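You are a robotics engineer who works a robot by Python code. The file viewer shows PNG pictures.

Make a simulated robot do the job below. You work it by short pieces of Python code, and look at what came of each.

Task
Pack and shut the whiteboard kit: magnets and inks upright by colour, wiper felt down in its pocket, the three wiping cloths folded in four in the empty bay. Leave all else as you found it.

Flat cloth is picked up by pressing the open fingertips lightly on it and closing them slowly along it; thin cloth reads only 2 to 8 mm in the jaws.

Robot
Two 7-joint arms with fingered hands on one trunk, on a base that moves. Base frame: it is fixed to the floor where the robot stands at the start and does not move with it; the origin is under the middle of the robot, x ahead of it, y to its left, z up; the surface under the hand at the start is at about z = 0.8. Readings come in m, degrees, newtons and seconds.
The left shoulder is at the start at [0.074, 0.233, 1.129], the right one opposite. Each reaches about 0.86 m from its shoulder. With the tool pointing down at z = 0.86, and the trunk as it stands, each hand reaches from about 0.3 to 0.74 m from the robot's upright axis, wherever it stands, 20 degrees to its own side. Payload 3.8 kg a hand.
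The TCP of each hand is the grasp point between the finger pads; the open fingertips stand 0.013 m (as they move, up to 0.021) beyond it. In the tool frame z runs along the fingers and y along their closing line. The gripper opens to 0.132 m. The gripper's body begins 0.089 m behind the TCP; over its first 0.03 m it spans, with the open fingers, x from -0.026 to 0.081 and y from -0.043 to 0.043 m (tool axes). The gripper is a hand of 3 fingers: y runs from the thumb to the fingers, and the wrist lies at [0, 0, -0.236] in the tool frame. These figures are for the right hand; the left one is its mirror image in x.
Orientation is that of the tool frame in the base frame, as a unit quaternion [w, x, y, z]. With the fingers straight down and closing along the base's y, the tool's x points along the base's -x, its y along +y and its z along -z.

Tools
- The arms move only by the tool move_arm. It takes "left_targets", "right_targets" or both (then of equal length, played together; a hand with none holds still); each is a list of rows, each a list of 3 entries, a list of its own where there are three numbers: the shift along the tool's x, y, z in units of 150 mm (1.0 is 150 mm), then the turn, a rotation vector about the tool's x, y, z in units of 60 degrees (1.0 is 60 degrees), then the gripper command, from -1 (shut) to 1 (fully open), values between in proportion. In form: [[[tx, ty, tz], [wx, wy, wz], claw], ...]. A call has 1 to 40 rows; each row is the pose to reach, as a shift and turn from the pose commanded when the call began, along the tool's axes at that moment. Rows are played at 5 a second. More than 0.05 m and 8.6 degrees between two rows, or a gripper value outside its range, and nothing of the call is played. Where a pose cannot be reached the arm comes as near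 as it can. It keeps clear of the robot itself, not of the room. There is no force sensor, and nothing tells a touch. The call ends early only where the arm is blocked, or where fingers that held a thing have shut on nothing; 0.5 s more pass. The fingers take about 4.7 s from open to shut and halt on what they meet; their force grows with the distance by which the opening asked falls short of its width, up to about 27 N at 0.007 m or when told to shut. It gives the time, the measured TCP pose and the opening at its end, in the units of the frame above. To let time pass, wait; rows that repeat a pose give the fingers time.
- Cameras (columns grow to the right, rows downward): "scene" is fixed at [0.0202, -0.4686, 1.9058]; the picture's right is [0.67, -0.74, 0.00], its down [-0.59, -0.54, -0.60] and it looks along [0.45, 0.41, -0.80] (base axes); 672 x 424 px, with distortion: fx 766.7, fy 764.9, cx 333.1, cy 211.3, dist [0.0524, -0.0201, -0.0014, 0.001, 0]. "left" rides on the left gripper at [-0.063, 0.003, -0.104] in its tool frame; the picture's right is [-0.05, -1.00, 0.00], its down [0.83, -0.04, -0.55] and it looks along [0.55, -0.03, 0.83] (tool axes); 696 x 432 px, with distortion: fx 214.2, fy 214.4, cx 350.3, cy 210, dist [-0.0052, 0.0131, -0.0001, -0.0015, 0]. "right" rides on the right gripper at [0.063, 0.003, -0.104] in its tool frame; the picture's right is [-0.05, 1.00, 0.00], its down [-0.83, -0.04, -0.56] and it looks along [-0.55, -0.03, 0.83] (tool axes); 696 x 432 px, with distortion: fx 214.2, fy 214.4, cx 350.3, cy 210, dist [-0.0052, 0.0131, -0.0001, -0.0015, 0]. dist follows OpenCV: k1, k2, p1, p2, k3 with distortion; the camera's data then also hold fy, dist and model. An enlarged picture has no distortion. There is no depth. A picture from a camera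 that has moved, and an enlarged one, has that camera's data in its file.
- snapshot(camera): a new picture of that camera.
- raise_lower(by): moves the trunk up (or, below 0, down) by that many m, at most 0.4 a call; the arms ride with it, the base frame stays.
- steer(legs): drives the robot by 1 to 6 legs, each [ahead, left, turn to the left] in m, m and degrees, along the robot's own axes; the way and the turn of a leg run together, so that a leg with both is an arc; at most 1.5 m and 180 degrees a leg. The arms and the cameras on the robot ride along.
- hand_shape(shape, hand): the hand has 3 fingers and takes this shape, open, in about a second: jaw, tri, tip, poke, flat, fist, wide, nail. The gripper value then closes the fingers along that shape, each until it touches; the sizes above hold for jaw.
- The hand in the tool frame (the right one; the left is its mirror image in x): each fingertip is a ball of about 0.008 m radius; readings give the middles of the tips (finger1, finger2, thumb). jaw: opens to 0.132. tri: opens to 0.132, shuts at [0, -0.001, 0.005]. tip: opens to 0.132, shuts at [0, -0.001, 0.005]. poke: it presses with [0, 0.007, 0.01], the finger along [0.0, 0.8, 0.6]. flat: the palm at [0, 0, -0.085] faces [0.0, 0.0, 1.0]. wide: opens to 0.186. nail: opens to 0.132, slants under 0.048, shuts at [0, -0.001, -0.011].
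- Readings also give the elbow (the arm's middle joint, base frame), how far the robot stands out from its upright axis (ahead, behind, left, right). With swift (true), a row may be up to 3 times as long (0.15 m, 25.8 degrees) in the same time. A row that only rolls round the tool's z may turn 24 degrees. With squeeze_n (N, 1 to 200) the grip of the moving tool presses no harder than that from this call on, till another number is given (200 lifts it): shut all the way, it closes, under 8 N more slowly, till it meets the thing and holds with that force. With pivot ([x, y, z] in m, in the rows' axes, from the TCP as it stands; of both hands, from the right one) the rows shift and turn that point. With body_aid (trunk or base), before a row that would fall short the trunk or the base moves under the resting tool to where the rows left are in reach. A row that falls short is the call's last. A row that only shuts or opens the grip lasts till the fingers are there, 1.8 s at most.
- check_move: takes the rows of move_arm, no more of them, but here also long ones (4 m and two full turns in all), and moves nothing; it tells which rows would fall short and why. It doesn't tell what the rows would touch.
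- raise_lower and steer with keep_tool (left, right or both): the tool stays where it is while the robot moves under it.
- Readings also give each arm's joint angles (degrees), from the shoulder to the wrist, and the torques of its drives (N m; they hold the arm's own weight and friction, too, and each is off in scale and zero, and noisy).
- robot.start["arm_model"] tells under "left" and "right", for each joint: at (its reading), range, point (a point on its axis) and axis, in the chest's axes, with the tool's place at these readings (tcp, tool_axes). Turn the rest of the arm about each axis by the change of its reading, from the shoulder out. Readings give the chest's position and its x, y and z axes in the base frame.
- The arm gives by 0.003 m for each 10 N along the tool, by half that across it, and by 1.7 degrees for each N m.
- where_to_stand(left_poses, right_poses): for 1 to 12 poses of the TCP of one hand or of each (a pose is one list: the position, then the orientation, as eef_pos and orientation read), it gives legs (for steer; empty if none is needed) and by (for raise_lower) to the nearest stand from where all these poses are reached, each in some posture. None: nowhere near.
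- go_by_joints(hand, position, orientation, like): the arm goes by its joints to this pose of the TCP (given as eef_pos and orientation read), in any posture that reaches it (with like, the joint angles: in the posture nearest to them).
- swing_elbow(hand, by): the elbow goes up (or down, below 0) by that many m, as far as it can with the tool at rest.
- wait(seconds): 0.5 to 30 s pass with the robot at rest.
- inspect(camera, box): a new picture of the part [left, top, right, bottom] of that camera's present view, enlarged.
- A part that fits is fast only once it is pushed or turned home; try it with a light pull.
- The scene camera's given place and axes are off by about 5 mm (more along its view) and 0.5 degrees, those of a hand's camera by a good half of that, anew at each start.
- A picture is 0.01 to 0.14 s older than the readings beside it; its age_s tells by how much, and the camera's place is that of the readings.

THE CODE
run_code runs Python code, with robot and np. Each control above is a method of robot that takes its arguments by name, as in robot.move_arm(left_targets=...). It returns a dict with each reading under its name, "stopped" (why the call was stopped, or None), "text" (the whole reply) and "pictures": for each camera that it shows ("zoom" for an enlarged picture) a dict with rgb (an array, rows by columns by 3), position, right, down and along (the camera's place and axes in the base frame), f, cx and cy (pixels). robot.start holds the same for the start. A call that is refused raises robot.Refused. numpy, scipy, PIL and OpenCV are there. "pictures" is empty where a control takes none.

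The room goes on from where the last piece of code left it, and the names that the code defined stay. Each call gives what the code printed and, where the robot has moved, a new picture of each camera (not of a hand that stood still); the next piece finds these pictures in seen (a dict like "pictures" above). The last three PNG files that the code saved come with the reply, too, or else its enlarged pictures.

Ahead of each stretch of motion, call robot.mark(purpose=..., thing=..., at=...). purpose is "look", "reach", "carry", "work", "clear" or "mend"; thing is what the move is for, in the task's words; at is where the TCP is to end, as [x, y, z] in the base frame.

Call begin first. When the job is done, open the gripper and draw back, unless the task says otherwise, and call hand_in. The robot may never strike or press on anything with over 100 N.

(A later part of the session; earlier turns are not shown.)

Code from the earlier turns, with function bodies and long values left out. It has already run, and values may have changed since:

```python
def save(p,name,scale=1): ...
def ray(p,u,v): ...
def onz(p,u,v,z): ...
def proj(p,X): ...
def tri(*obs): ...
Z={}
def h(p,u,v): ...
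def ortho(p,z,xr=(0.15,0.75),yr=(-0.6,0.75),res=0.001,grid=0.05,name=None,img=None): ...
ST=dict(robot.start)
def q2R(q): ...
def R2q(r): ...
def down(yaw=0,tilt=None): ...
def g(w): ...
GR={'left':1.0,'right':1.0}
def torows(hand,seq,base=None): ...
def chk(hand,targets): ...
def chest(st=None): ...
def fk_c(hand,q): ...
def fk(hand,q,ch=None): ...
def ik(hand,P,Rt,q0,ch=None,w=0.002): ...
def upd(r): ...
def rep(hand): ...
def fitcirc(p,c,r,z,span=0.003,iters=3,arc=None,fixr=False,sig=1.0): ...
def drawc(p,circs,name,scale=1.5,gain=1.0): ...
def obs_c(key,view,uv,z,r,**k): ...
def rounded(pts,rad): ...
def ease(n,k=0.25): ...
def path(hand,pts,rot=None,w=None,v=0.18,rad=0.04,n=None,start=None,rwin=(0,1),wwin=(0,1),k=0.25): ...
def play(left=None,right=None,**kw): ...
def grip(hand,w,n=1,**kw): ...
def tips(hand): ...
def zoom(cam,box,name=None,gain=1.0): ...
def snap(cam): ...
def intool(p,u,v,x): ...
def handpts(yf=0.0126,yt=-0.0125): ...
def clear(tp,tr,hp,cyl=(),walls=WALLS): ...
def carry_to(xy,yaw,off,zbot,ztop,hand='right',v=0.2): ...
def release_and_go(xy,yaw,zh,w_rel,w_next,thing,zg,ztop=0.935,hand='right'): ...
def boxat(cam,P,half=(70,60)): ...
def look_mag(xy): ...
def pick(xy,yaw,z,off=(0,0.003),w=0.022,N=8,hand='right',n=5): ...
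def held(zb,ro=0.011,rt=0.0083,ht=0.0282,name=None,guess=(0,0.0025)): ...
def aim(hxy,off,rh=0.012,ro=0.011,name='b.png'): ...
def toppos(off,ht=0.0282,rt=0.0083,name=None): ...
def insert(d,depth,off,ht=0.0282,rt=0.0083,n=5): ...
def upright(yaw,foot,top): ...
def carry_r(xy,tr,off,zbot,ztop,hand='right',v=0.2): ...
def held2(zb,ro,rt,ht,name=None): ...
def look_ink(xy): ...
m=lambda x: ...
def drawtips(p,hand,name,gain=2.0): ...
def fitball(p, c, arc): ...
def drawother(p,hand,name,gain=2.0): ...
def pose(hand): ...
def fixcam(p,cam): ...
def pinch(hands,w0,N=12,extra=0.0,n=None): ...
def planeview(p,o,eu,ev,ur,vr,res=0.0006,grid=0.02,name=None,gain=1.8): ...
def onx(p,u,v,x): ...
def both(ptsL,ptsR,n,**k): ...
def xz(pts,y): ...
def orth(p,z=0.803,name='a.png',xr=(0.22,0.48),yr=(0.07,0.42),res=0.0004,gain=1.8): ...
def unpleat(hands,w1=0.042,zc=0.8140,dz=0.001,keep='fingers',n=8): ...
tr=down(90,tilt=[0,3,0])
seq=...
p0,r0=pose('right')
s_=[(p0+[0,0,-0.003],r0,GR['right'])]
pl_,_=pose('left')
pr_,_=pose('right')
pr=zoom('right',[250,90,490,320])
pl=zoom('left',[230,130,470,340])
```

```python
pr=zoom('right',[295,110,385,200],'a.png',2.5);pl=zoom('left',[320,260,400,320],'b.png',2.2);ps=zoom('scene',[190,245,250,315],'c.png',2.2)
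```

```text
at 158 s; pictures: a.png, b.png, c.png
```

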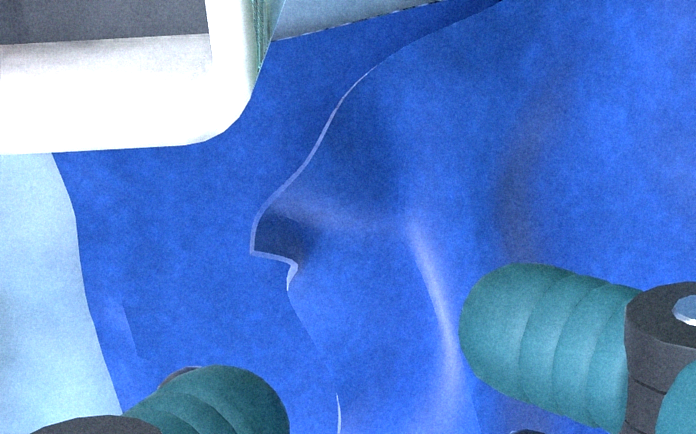

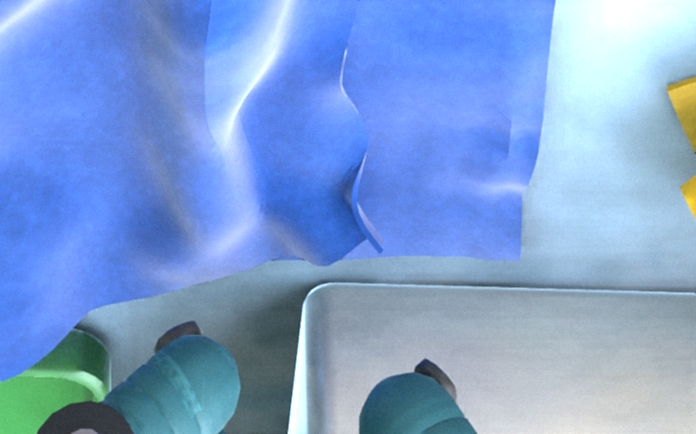

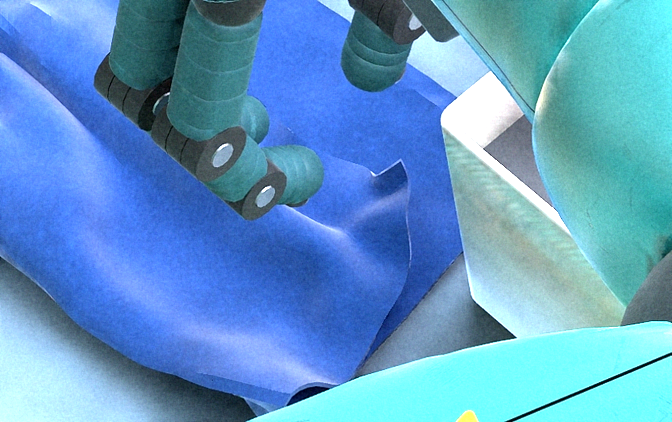

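```python
print(tri((pr,253,250),(pl,381,251),(ps,401,159)),tri((pr,293,267),(ps,374,177)))
t=np.array([0.4085,0.131,0.8175])
seq=path('right',[t],rot=down(90),w=0.026,n=5)
seq+=[(t,down(90),g(w)) for w in(0.02,0.015,0.010)]+[(t,down(90),-1)]
r=play(right=seq,squeeze_n=12);print(ST['right_fingertips'],ST['right_joint torques'])
pr=zoom('right',[290,120,410,240],'a.png',2.2)
```

```text
(array([0.4214, 0.1291, 0.8199]), [0.0012, 0.0009, 0.0021]) (array([0.4155, 0.1332, 0.8156]), [0.001, 0.001])
right t 160.6 pos [0.4084 0.1308 0.8175] err_mm [-0.1 -0.2  0. ] rot [-0.3 -0.1 90.1] w 0.0051
[[0.0121, 0.0043, 0.0016], [-0.0119, 0.0042, 0.0022], [0.0004, -0.0034, -0.0001]] [15.57, 4.46, 5.89, 0.82, 0.08, 0.03, -0.05]
at 161 s; pictures: scene, right, a.png
```

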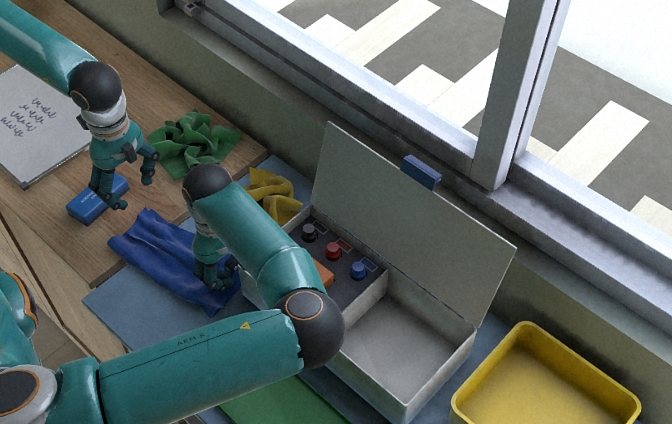

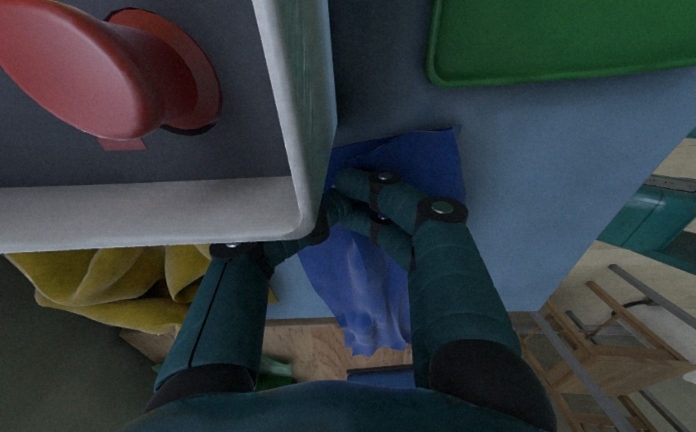

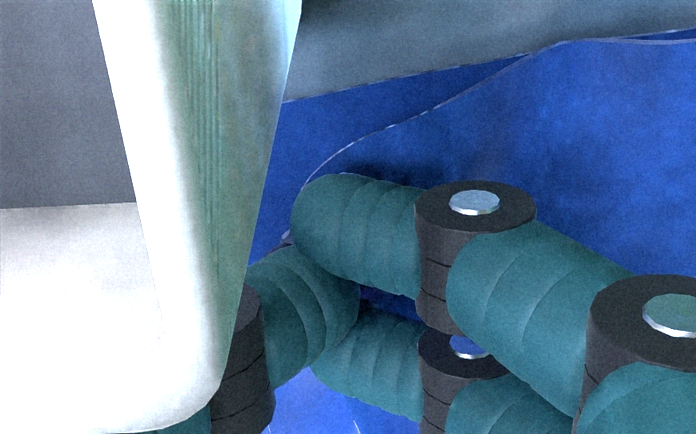

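```python
p0,r0=pose('right')
r=play(right=path('right',[p0+[0.004,0,0.02]],n=4));print(ST['right_fingertips'])
pr=zoom('right',[290,120,410,240],'a.png',2.2);pl=zoom('left',[310,250,410,330],'b.png',2.2);ps=zoom('scene',[180,235,255,315],'c.png',2.2)
```

```text
right t 162.0 pos [0.4118 0.1305 0.8374] err_mm [-0.6 -0.3 -0.1] rot [-0.3 -0.1 90. ] w 0.0
[[0.0121, 0.0033, 0.0028], [-0.0122, 0.0033, 0.0027], [-0.0003, -0.0025, 0.0016]]
at 162 s; pictures: scene, right, a.png, b.png, c.png
```

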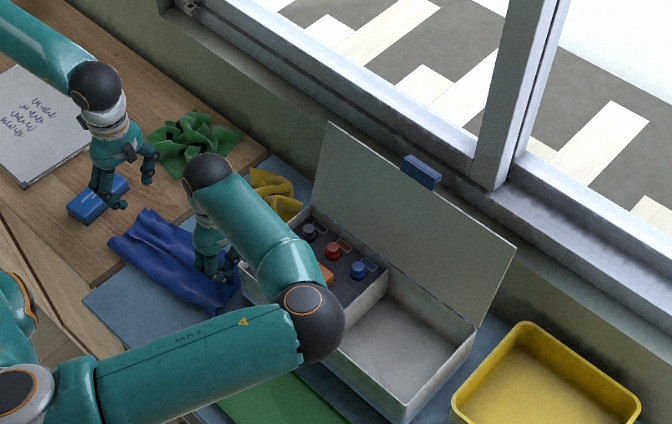

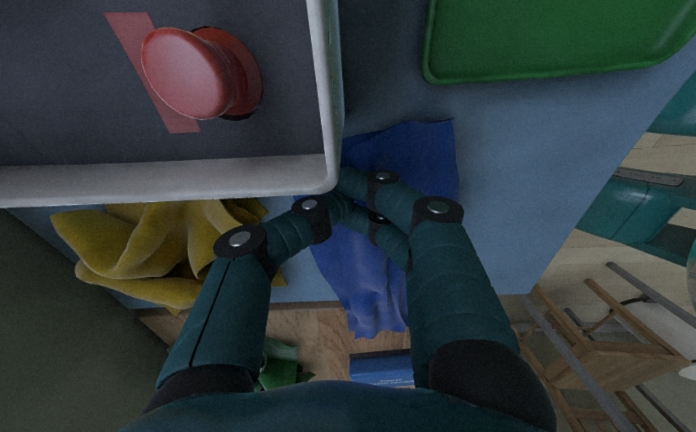

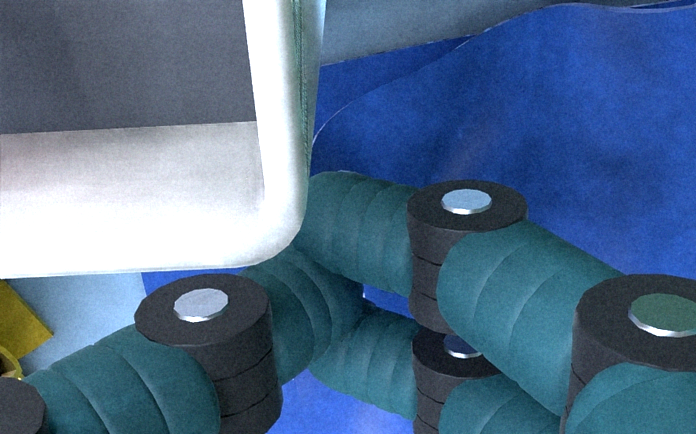

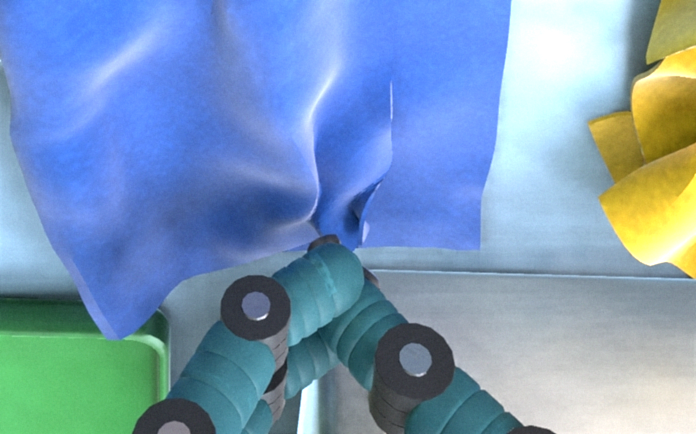

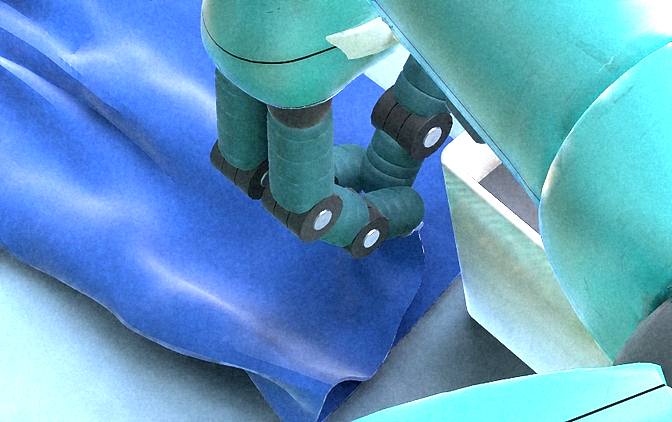

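```python
for yaw in(6,12):
    print(chk('right',[([0.39,0.18,0.88],down(50)),([0.378,0.2235,0.86],down(yaw)),([0.378,0.2235,0.812],down(yaw)),([0.378,0.2235,0.95],down(yaw)),([0.40,0.1,1.04],down(yaw)),([0.495,-0.21,1.04],down(0)),([0.495,-0.21,0.92],down(0)),([0.495,-0.14,0.83],down(0))]))
rep('right')
```

```text
every row is in reach
right fingertips at the last pose, as now bent (base frame): [[0.483, -0.137, 0.827], [0.507, -0.137, 0.826], [0.495, -0.143, 0.828]]
every row is in reach
right fingertips at the last pose, as now bent (base frame): [[0.483, -0.137, 0.827], [0.507, -0.137, 0.826], [0.495, -0.143, 0.828]]
right t 162.0 pos [0.4118 0.1305 0.8374] rot [-0.3 -0.1 90. ] w 0.0 q [102.2, 52.0, -79.5, 107.3, -92.4, 81.6, 77.7]
at 162 s; pictures: scene
```

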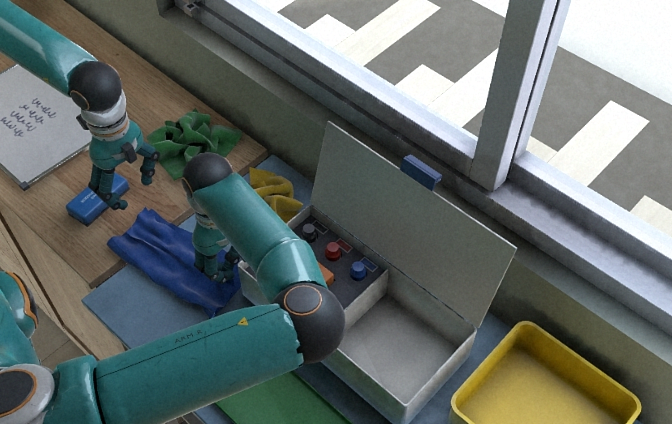

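```python
robot.mark(purpose='reach',thing='blue wiping cloth',at=[0.378,0.2235,0.814])
a=path('right',[[0.40,0.165,0.875],[0.378,0.2235,0.875]],rot=down(6),w=0.046,n=16,rwin=(0.15,1),rad=0.03)
b=path('left',[[0.47,0.40,0.96]],rot=down(90),w=0.037,n=10)
r=play(left=b,right=a)
pr=zoom('right',[170,70,530,300],'c.png',2.0);pl=zoom('left',[180,150,400,330]);ps=zoom('scene',[90,190,280,350])
_=orth(pr,z=0.806,name='a.png',gain=2.2);_=orth(pl,z=0.806,name='b.png',gain=2.0)
```

```text
left t 165.7 pos [0.4701 0.4005 0.9599] err_mm [ 0.1  0.5 -0.1] rot [ 0.1 -0.3 89.8] w 0.0369
right t 165.7 pos [0.3786 0.2238 0.8747] err_mm [ 0.6  0.3 -0.3] rot [0.2 0.2 6. ] w 0.0449
at 166 s; pictures: scene, right, left, c.png, a.png, b.png
```

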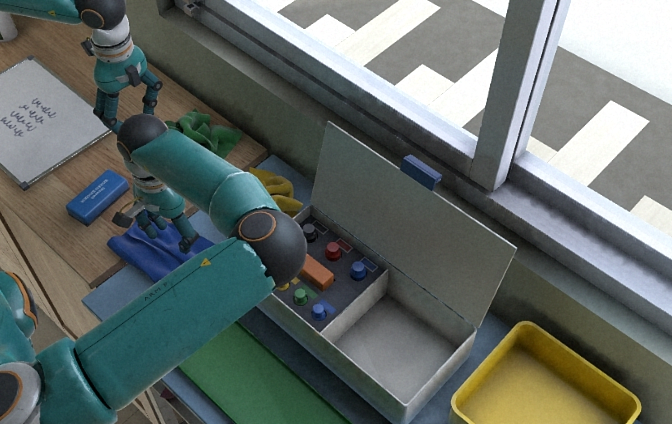

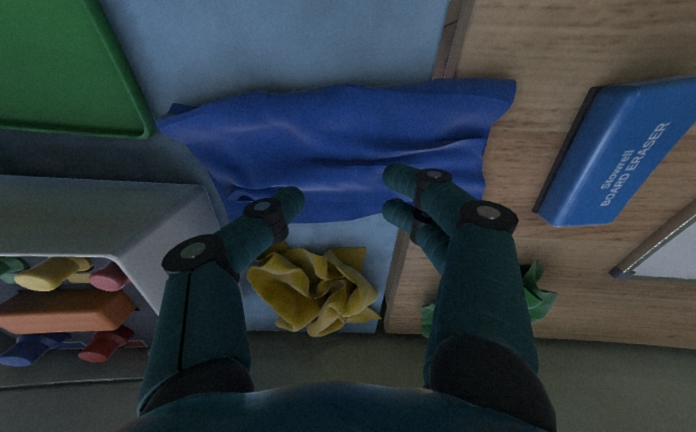

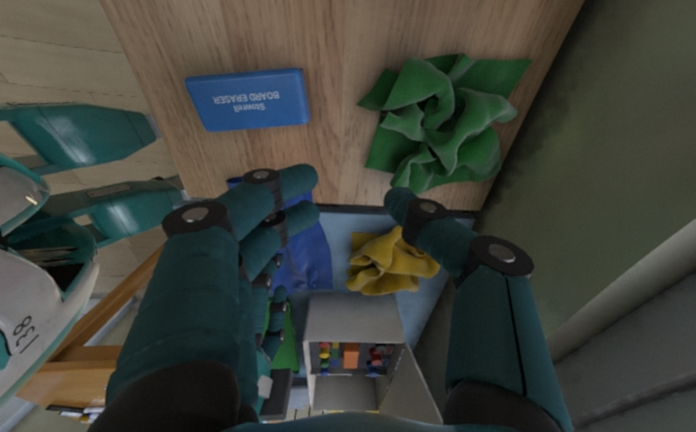

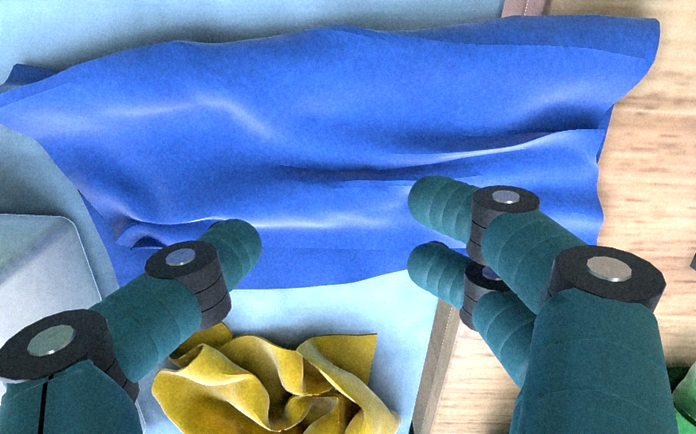

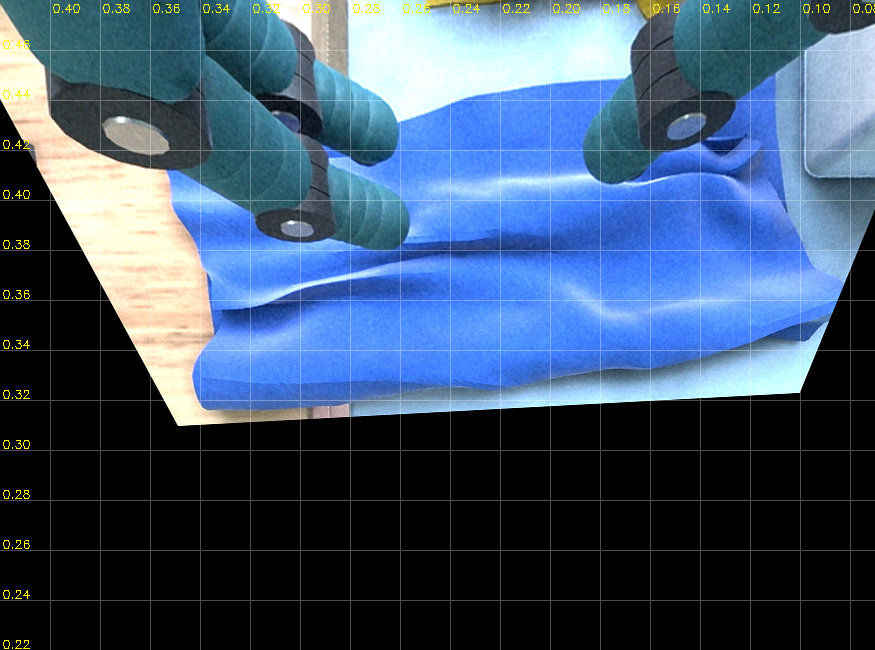

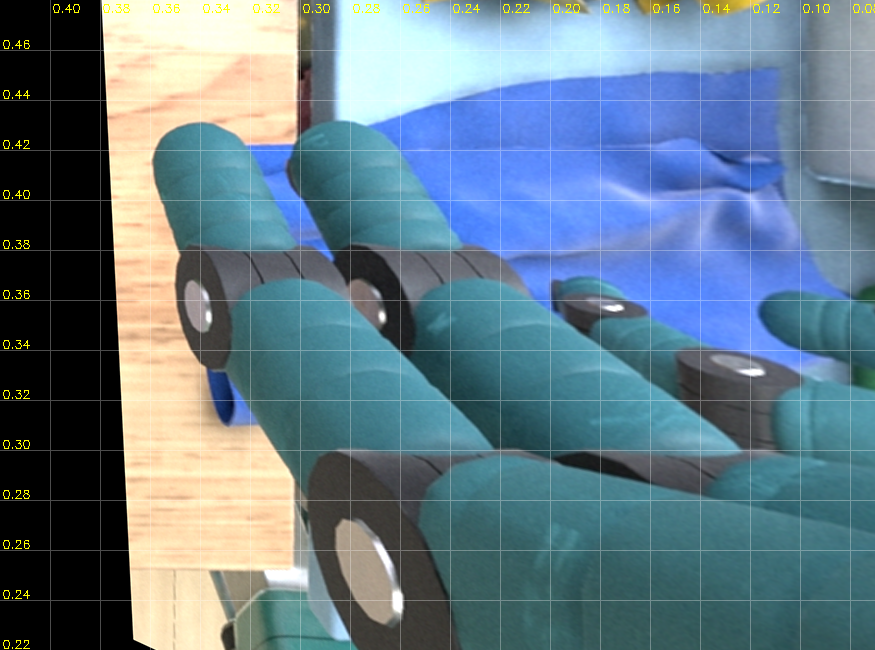

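```python
robot.mark(purpose='work',thing='blue wiping cloth',at=[0.381,0.223,0.813])
t=np.array([0.381,0.223,0.8115])
r=play(right=path('right',[[t[0],t[1],0.84],t],rot=down(7),n=7,rad=0.01))
print(ST['right_fingertips'],ST['right_joint torques'])
r=pinch('right',0.046,N=15,extra=0.001)
pr=zoom('right',[230,70,470,290],'a.png',2.0);pl=zoom('left',[240,200,360,310],'b.png',2.0)
```

```text
right t 167.5 pos [0.3812 0.2237 0.8151] err_mm [0.2 0.7 3.6] rot [ 0.  -0.1  6.5] w 0.0451
[[0.0123, 0.0301, 0.0052], [-0.012, 0.0312, 0.0052], [0.0, -0.0327, 0.0044]] [13.51, 4.05, 4.31, 0.49, -0.03, -0.01, -0.08]
right t 170.4 pos [0.3813 0.2236 0.8128] err_mm [ 0.1 -0.1 -1.3] rot [-0.2  0.   6.5] w 0.01
right [[0.0113, 0.0094, 0.0032], [-0.0125, 0.0097, 0.0029], [-0.0008, -0.0072, 0.0006]] [14.58, 3.93, 4.44, 0.41, 0.07, -0.12, -0.06]
at 171 s; pictures: scene, right, a.png, b.png
```

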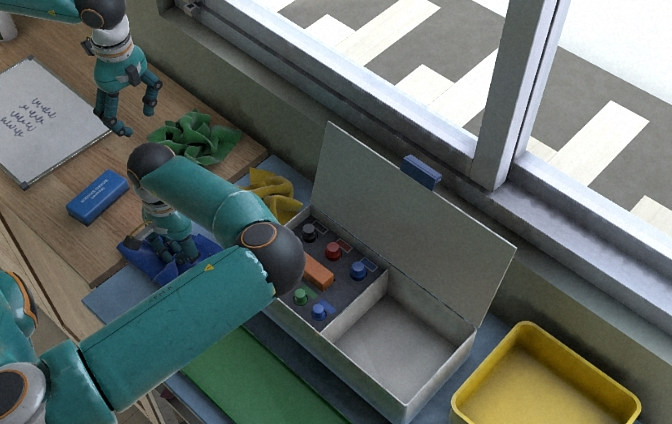

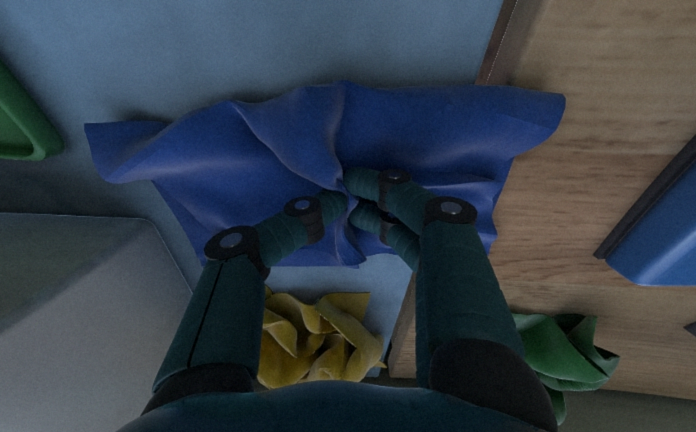

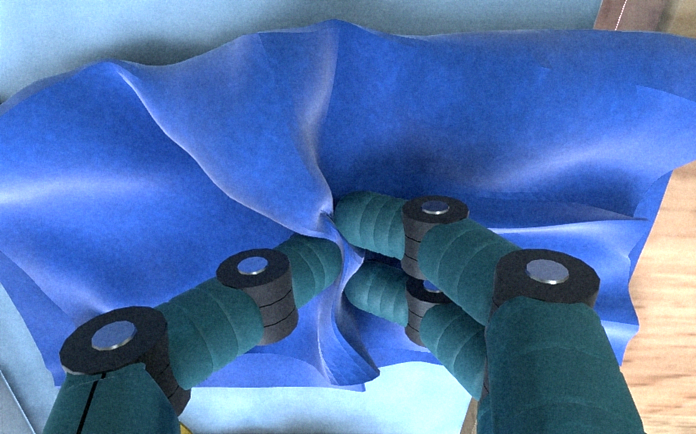

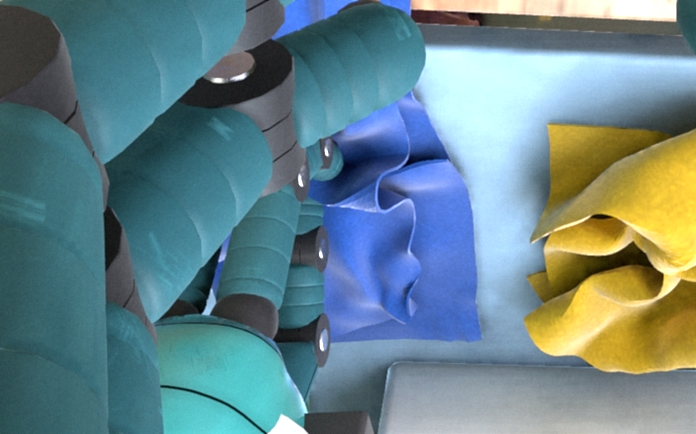

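```python
robot.mark(purpose='carry',thing='blue wiping cloth',at=[0.381,0.223,0.95])
p0,r0=pose('right')
r=play(right=path('right',[p0+[0,0,0.05]],n=6));print(ST['right_fingertips'])
pr=zoom('right',[230,50,470,290],'a.png',2.0);pl=zoom('left',[230,200,360,320],'b.png',2.0);ps=zoom('scene',[100,190,260,330],'c.png',2.0)
```

```text
right t 172.2 pos [0.3814 0.2223 0.8611] err_mm [ 0.1 -1.3 -1.7] rot [-0.3  0.   7.1] w 0.0055
[[0.012, 0.0069, 0.0043], [-0.012, 0.0085, 0.0042], [0.0001, -0.0048, 0.0011]]
at 172 s; pictures: scene, right, a.png, b.png, c.png
```

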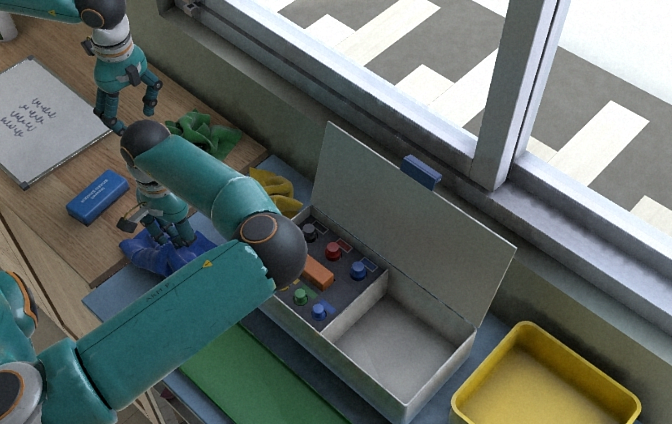

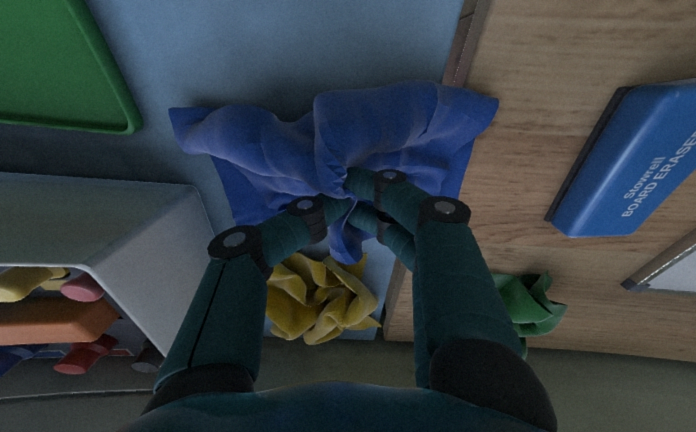

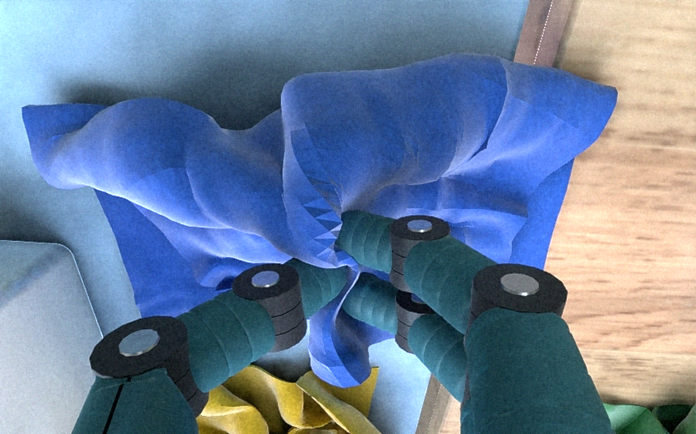

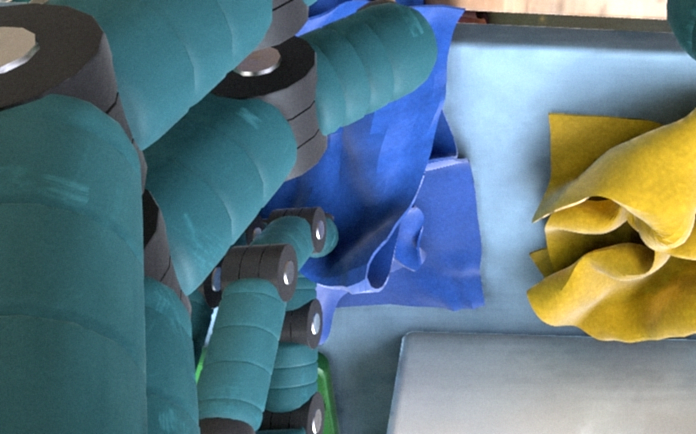

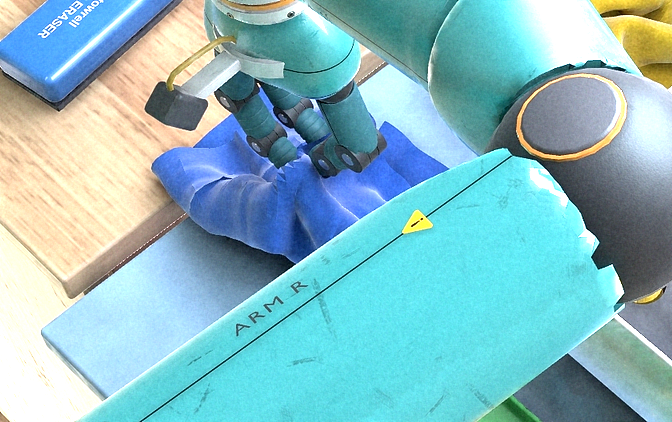

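```python
pr=zoom('right',[160,70,530,300]);pl=zoom('left',[200,170,400,330])
_=orth(pr,z=0.803,name='a.png',gain=2.2);_=orth(pl,z=0.803,name='b.png',gain=2.0)
pz=zoom('right',[300,140,400,270],'c.png',2.2)
```

```text
at 172 s; pictures: a.png, b.png, c.png
```

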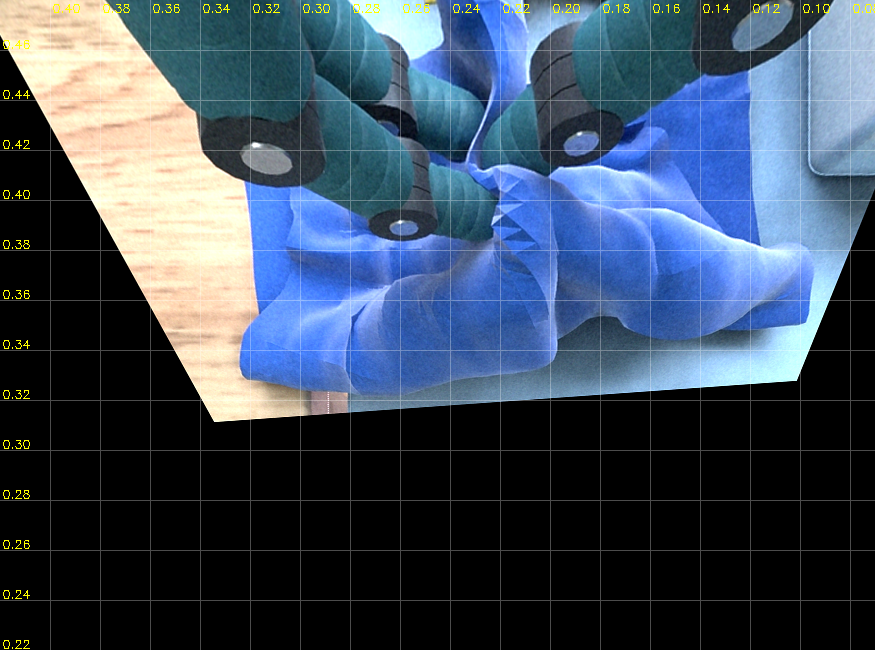

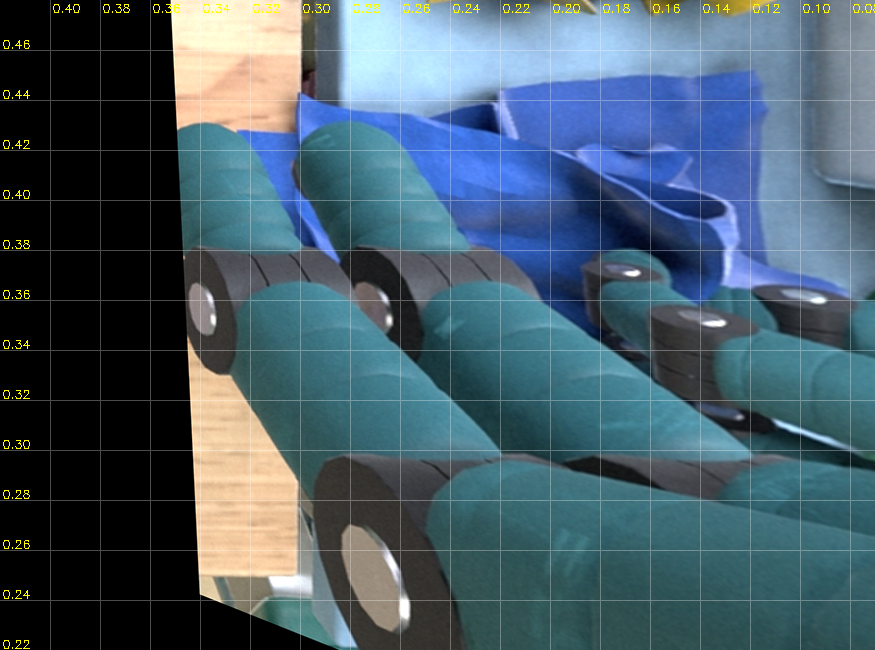

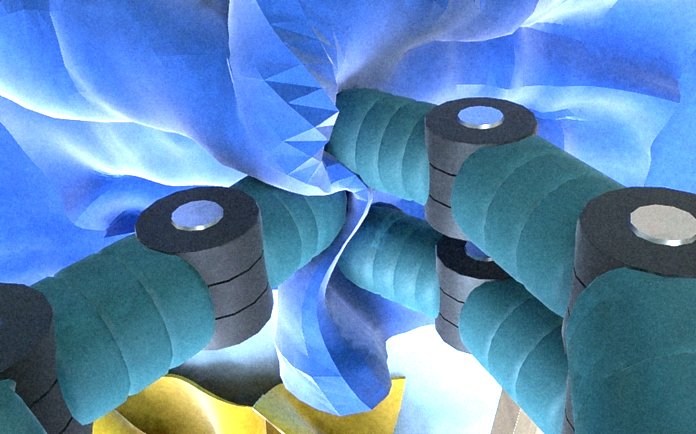

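```python
robot.mark(purpose='mend',thing='blue wiping cloth',at=[0.39,0.222,0.813])
p0,r0=pose('right')
seq=path('right',[[0.400,0.2215,0.85],[0.397,0.2215,0.822]],n=6,rad=0.012)
t=seq[-1][0]
seq+=[(t,r0,g(w)) for w in(0.014,0.02,0.026)]
seq+=path('right',[[0.395,0.2215,0.85],[0.387,0.2215,0.86]],w=0.085,n=11,start=seq[-1],k=0.1)
r=play(right=seq)
pr=zoom('right',[160,70,530,300],'c.png',2.0);pl=zoom('left',[200,170,400,330])
_=orth(pr,z=0.806,name='a.png',gain=2.2);_=orth(pl,z=0.806,name='b.png',gain=2.0)
```

```text
right t 177.4 pos [0.3871 0.2218 0.8597] err_mm [ 0.1  0.3 -0.3] rot [-0.3  0.   7. ] w 0.0824
at 177 s; pictures: scene, right, c.png, a.png, b.png
```

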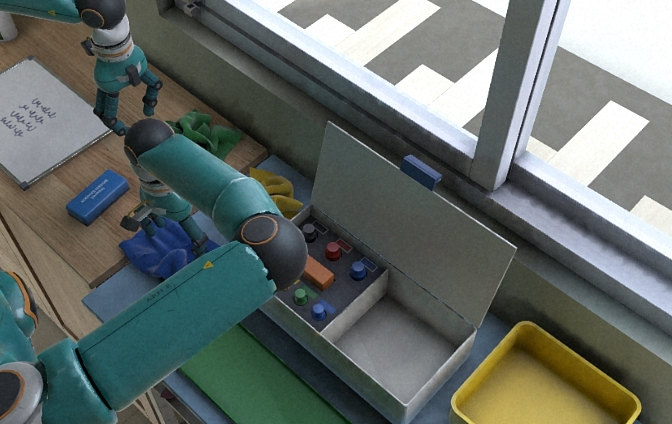

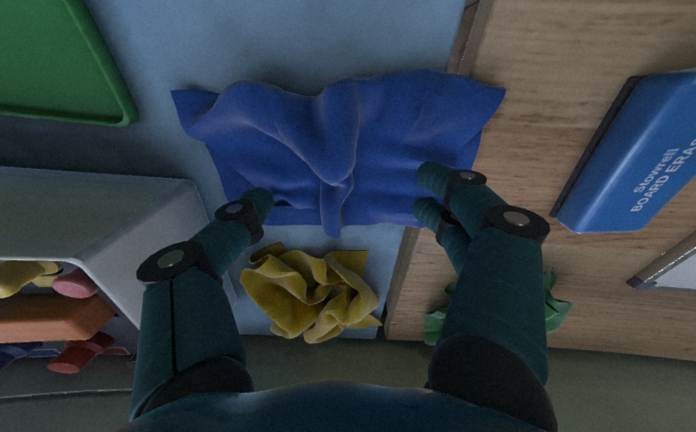

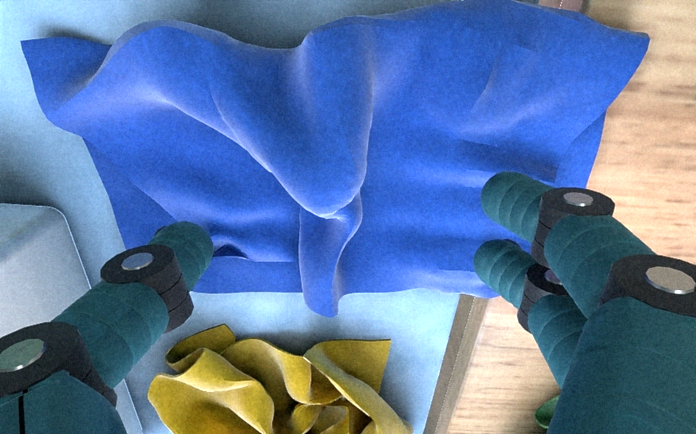

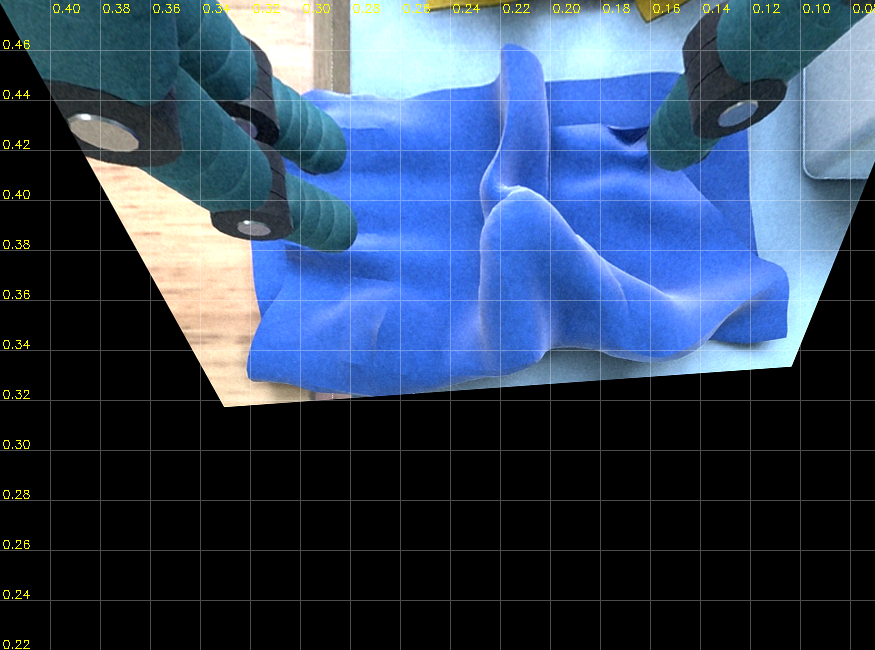

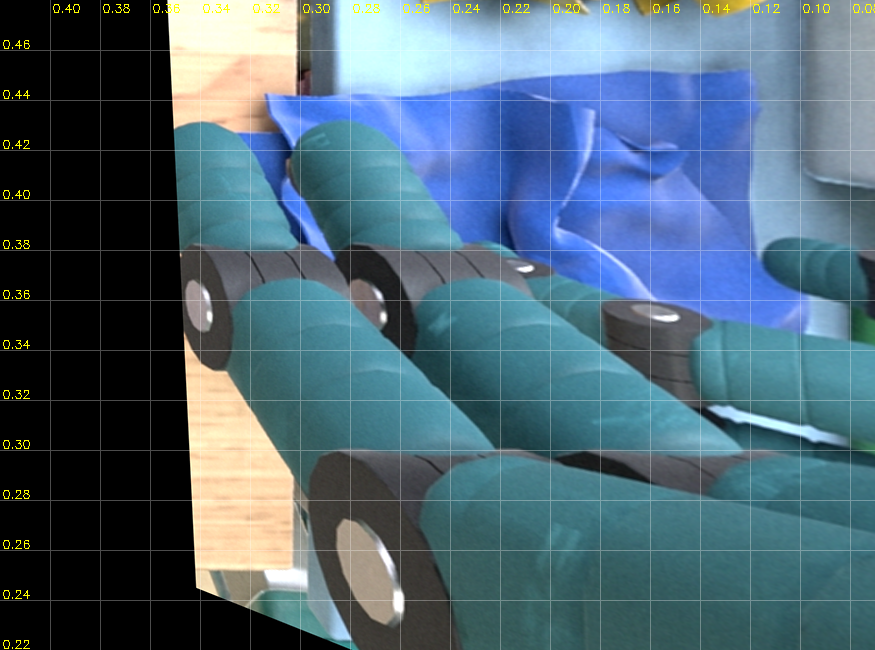

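```python
robot.mark(purpose='work',thing='blue wiping cloth',at=[0.389,0.22,0.813])
t=np.array([0.389,0.2195,0.8115])
r=play(right=path('right',[[t[0],t[1],0.845],t],rot=down(6),w=0.058,n=8,rad=0.01,wwin=(0,0.65)))
print(ST['right_fingertips'],ST['right_joint torques'])
r=pinch('right',0.058,N=15,extra=0.001)
pr=zoom('right',[230,70,470,290],'a.png',2.0);pl=zoom('left',[240,200,360,310],'b.png',2.0)
```

```text
right t 179.5 pos [0.3891 0.2199 0.8145] err_mm [0.1 0.4 3. ] rot [ 0.5 -0.1  6.1] w 0.056
[[0.0123, 0.036, 0.0041], [-0.0123, 0.0363, 0.0049], [0.0003, -0.0369, 0.0037]] [13.95, 3.04, 3.72, 0.24, -0.07, -0.06, -0.02]
right t 184.1 pos [0.3891 0.2202 0.8135] err_mm [0.  0.3 0. ] rot [ 0.5 -0.1  6.1] w 0.0111
right [[0.0118, 0.0088, 0.0039], [-0.0123, 0.0099, 0.0039], [0.0004, -0.0089, 0.0012]] [13.96, 3.86, 3.94, 0.28, 0.08, -0.05, -0.06]
at 184 s; pictures: scene, right, a.png, b.png
```

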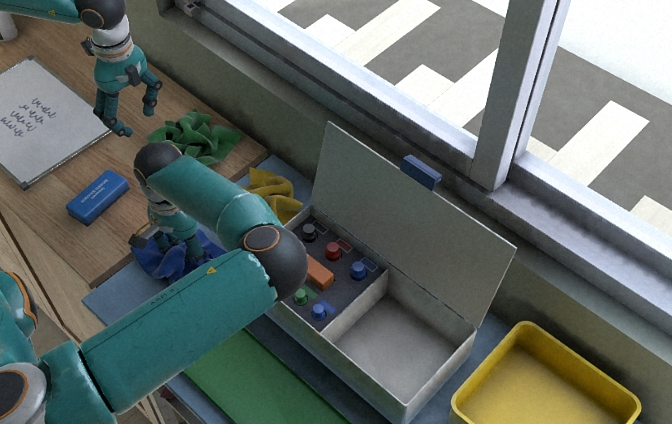

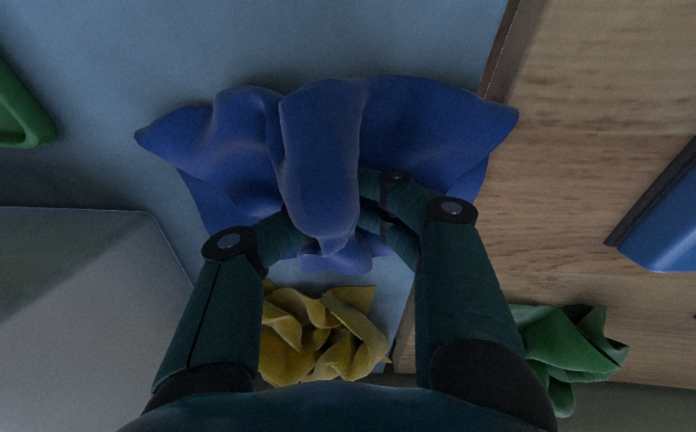

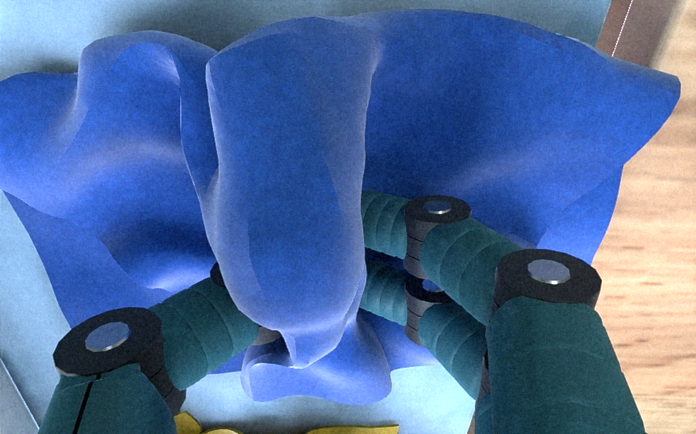

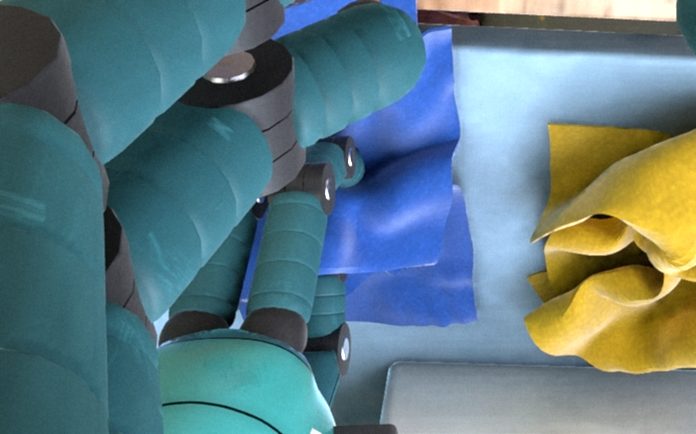

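```python
robot.mark(purpose='carry',thing='blue wiping cloth',at=[0.389,0.22,0.94])
p0,r0=pose('right')
r=play(right=path('right',[p0+[0,0,0.11]],n=9));print(ST['right_fingertips'])
pr=zoom('right',[230,50,470,290],'a.png',2.0);pl=zoom('left',[200,200,380,380],'b.png',2.0);ps=zoom('scene',[100,170,260,310],'c.png',2.0)
```

```text
right t 186.5 pos [0.3889 0.2201 0.9206] err_mm [-0.2 -0.1 -2.9] rot [ 0.5 -0.1  6. ] w 0.0088
[[0.0118, 0.0088, 0.0039], [-0.0123, 0.0099, 0.0039], [0.0, -0.0081, 0.003]]
at 187 s; pictures: scene, right, a.png, b.png, c.png
```

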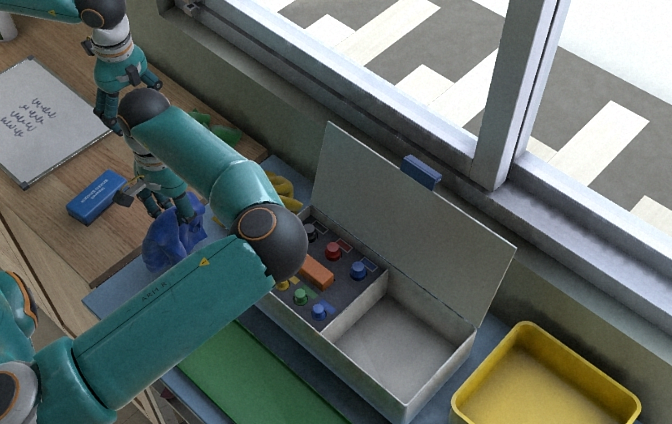

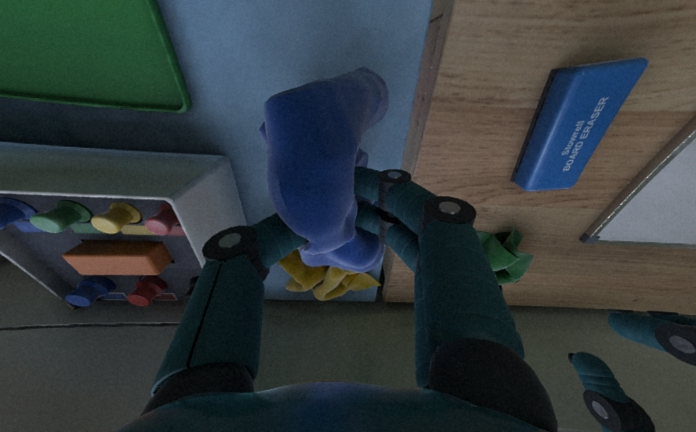

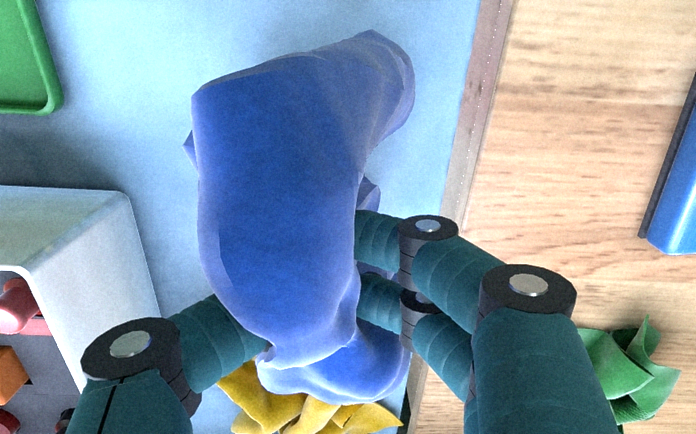

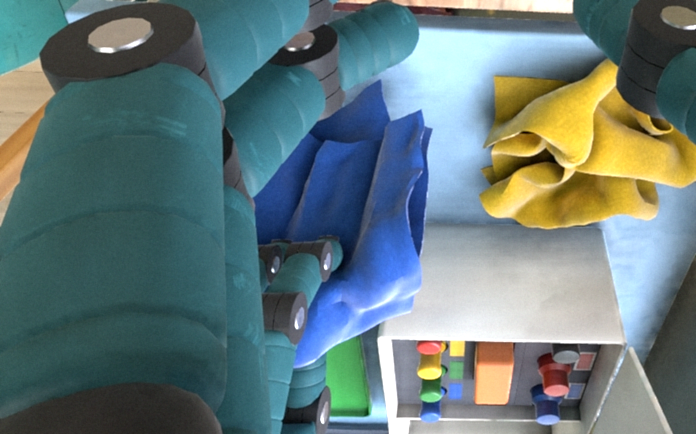

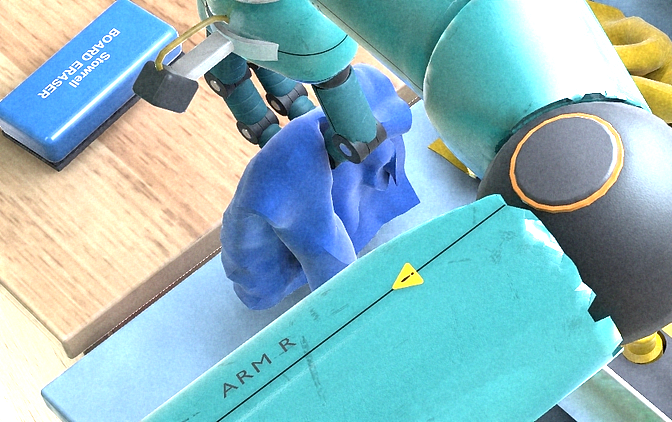

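```python
Z['bay']=zoom('scene',[320,255,490,424],'a.png',1.5);p=Z['bay']
_=ortho(p,0.892,xr=(0.38,0.62),yr=(-0.30,-0.04),res=0.0004,grid=0.02,img=np.clip(p['rgb']*1.5,0,255).astype(np.uint8),name='b.png')
_=ortho(p,0.805,xr=(0.38,0.62),yr=(-0.30,-0.04),res=0.0004,grid=0.02,img=np.clip(p['rgb']*1.5,0,255).astype(np.uint8),name='c.png')
```

```text
at 188 s; pictures: a.png, b.png, c.png
```

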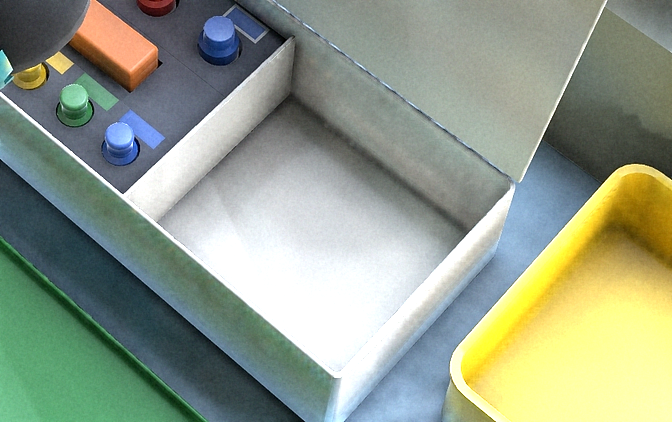

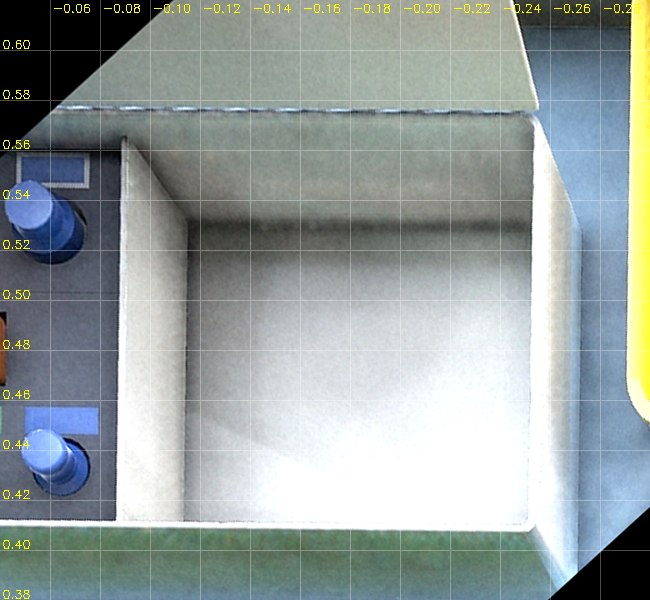

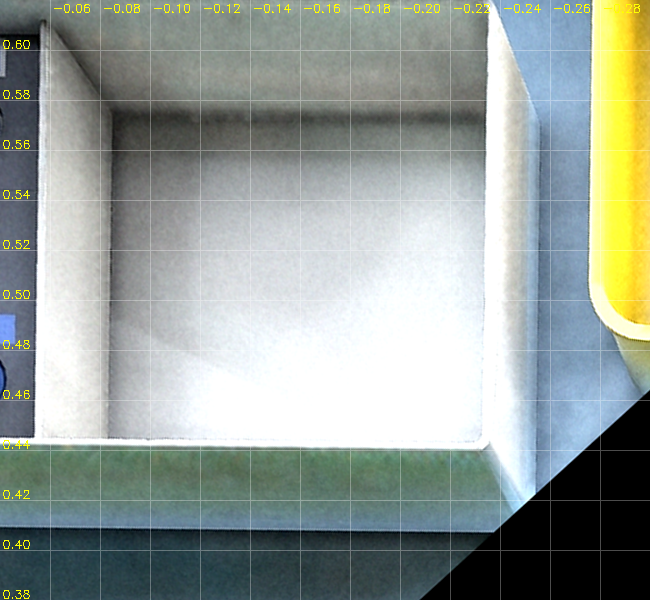

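```python
WALLS=[((0.407,-0.255,0.8),(0.4115,0.095,0.892)),((0.410,0.0905,0.8),(0.58,0.095,0.892)),((0.410,-0.085,0.8),(0.58,-0.0805,0.878)),((0.573,-0.255,0.8),(0.58,0.095,0.895)),((0.41,-0.08,0.8),(0.58,0.095,0.886)),((0.41,-0.255,0.8),(0.58,-0.251,0.892)),((0.41,-0.255,0.8),(0.58,0,0.805))]
for z in np.arange(0.895,1.06,0.01): WALLS.append(((0.577+(z-0.895)*0.24,-0.255,z),(0.62,0.095,z+0.01)))
def bodypts(hand='right'):
    s_=1 if hand=='right' else -1
    return np.array([[s_*x,y,z,0.0] for x in np.linspace(-0.026,0.081,9) for y in(-0.043,-0.02,0,0.02,0.043) for z in(-0.089,-0.119) if x<0.03 or abs(y)<0.03])
def minclear(seq,hand='right',w=0.009):
    hp=np.r_[handpts(w,-w),bodypts(hand)];c=[clear(p,r,hp,(),WALLS) for p,r,_ in seq];return round(min(c),4),int(np.argmin(c)),len(c)
robot.mark(purpose='carry',thing='blue wiping cloth',at=[0.498,-0.18,0.83])
p0,r0=pose('right')
seq=path('right',[[0.39,0.2,0.995],[0.498,-0.085,0.995],[0.498,-0.112,0.905],[0.498,-0.180,0.830]],rot=down(0),v=0.14,rad=[0.05,0.04,0.02],k=0.15)
print(minclear(seq))
r=play(right=seq)
pr=zoom('right',[170,50,530,300],'a.png',2.0);ps=zoom('scene',[320,255,490,424],'b.png',1.6)
```

```text
(np.float64(0.012), 23, 24)
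right t 192.8 pos [ 0.4974 -0.1808  0.8319] err_mm [-0.6 -0.8  1.9] rot [-0.3  0.2  0.1] w 0.0088
at 193 s; pictures: scene, right, a.png, b.png
```

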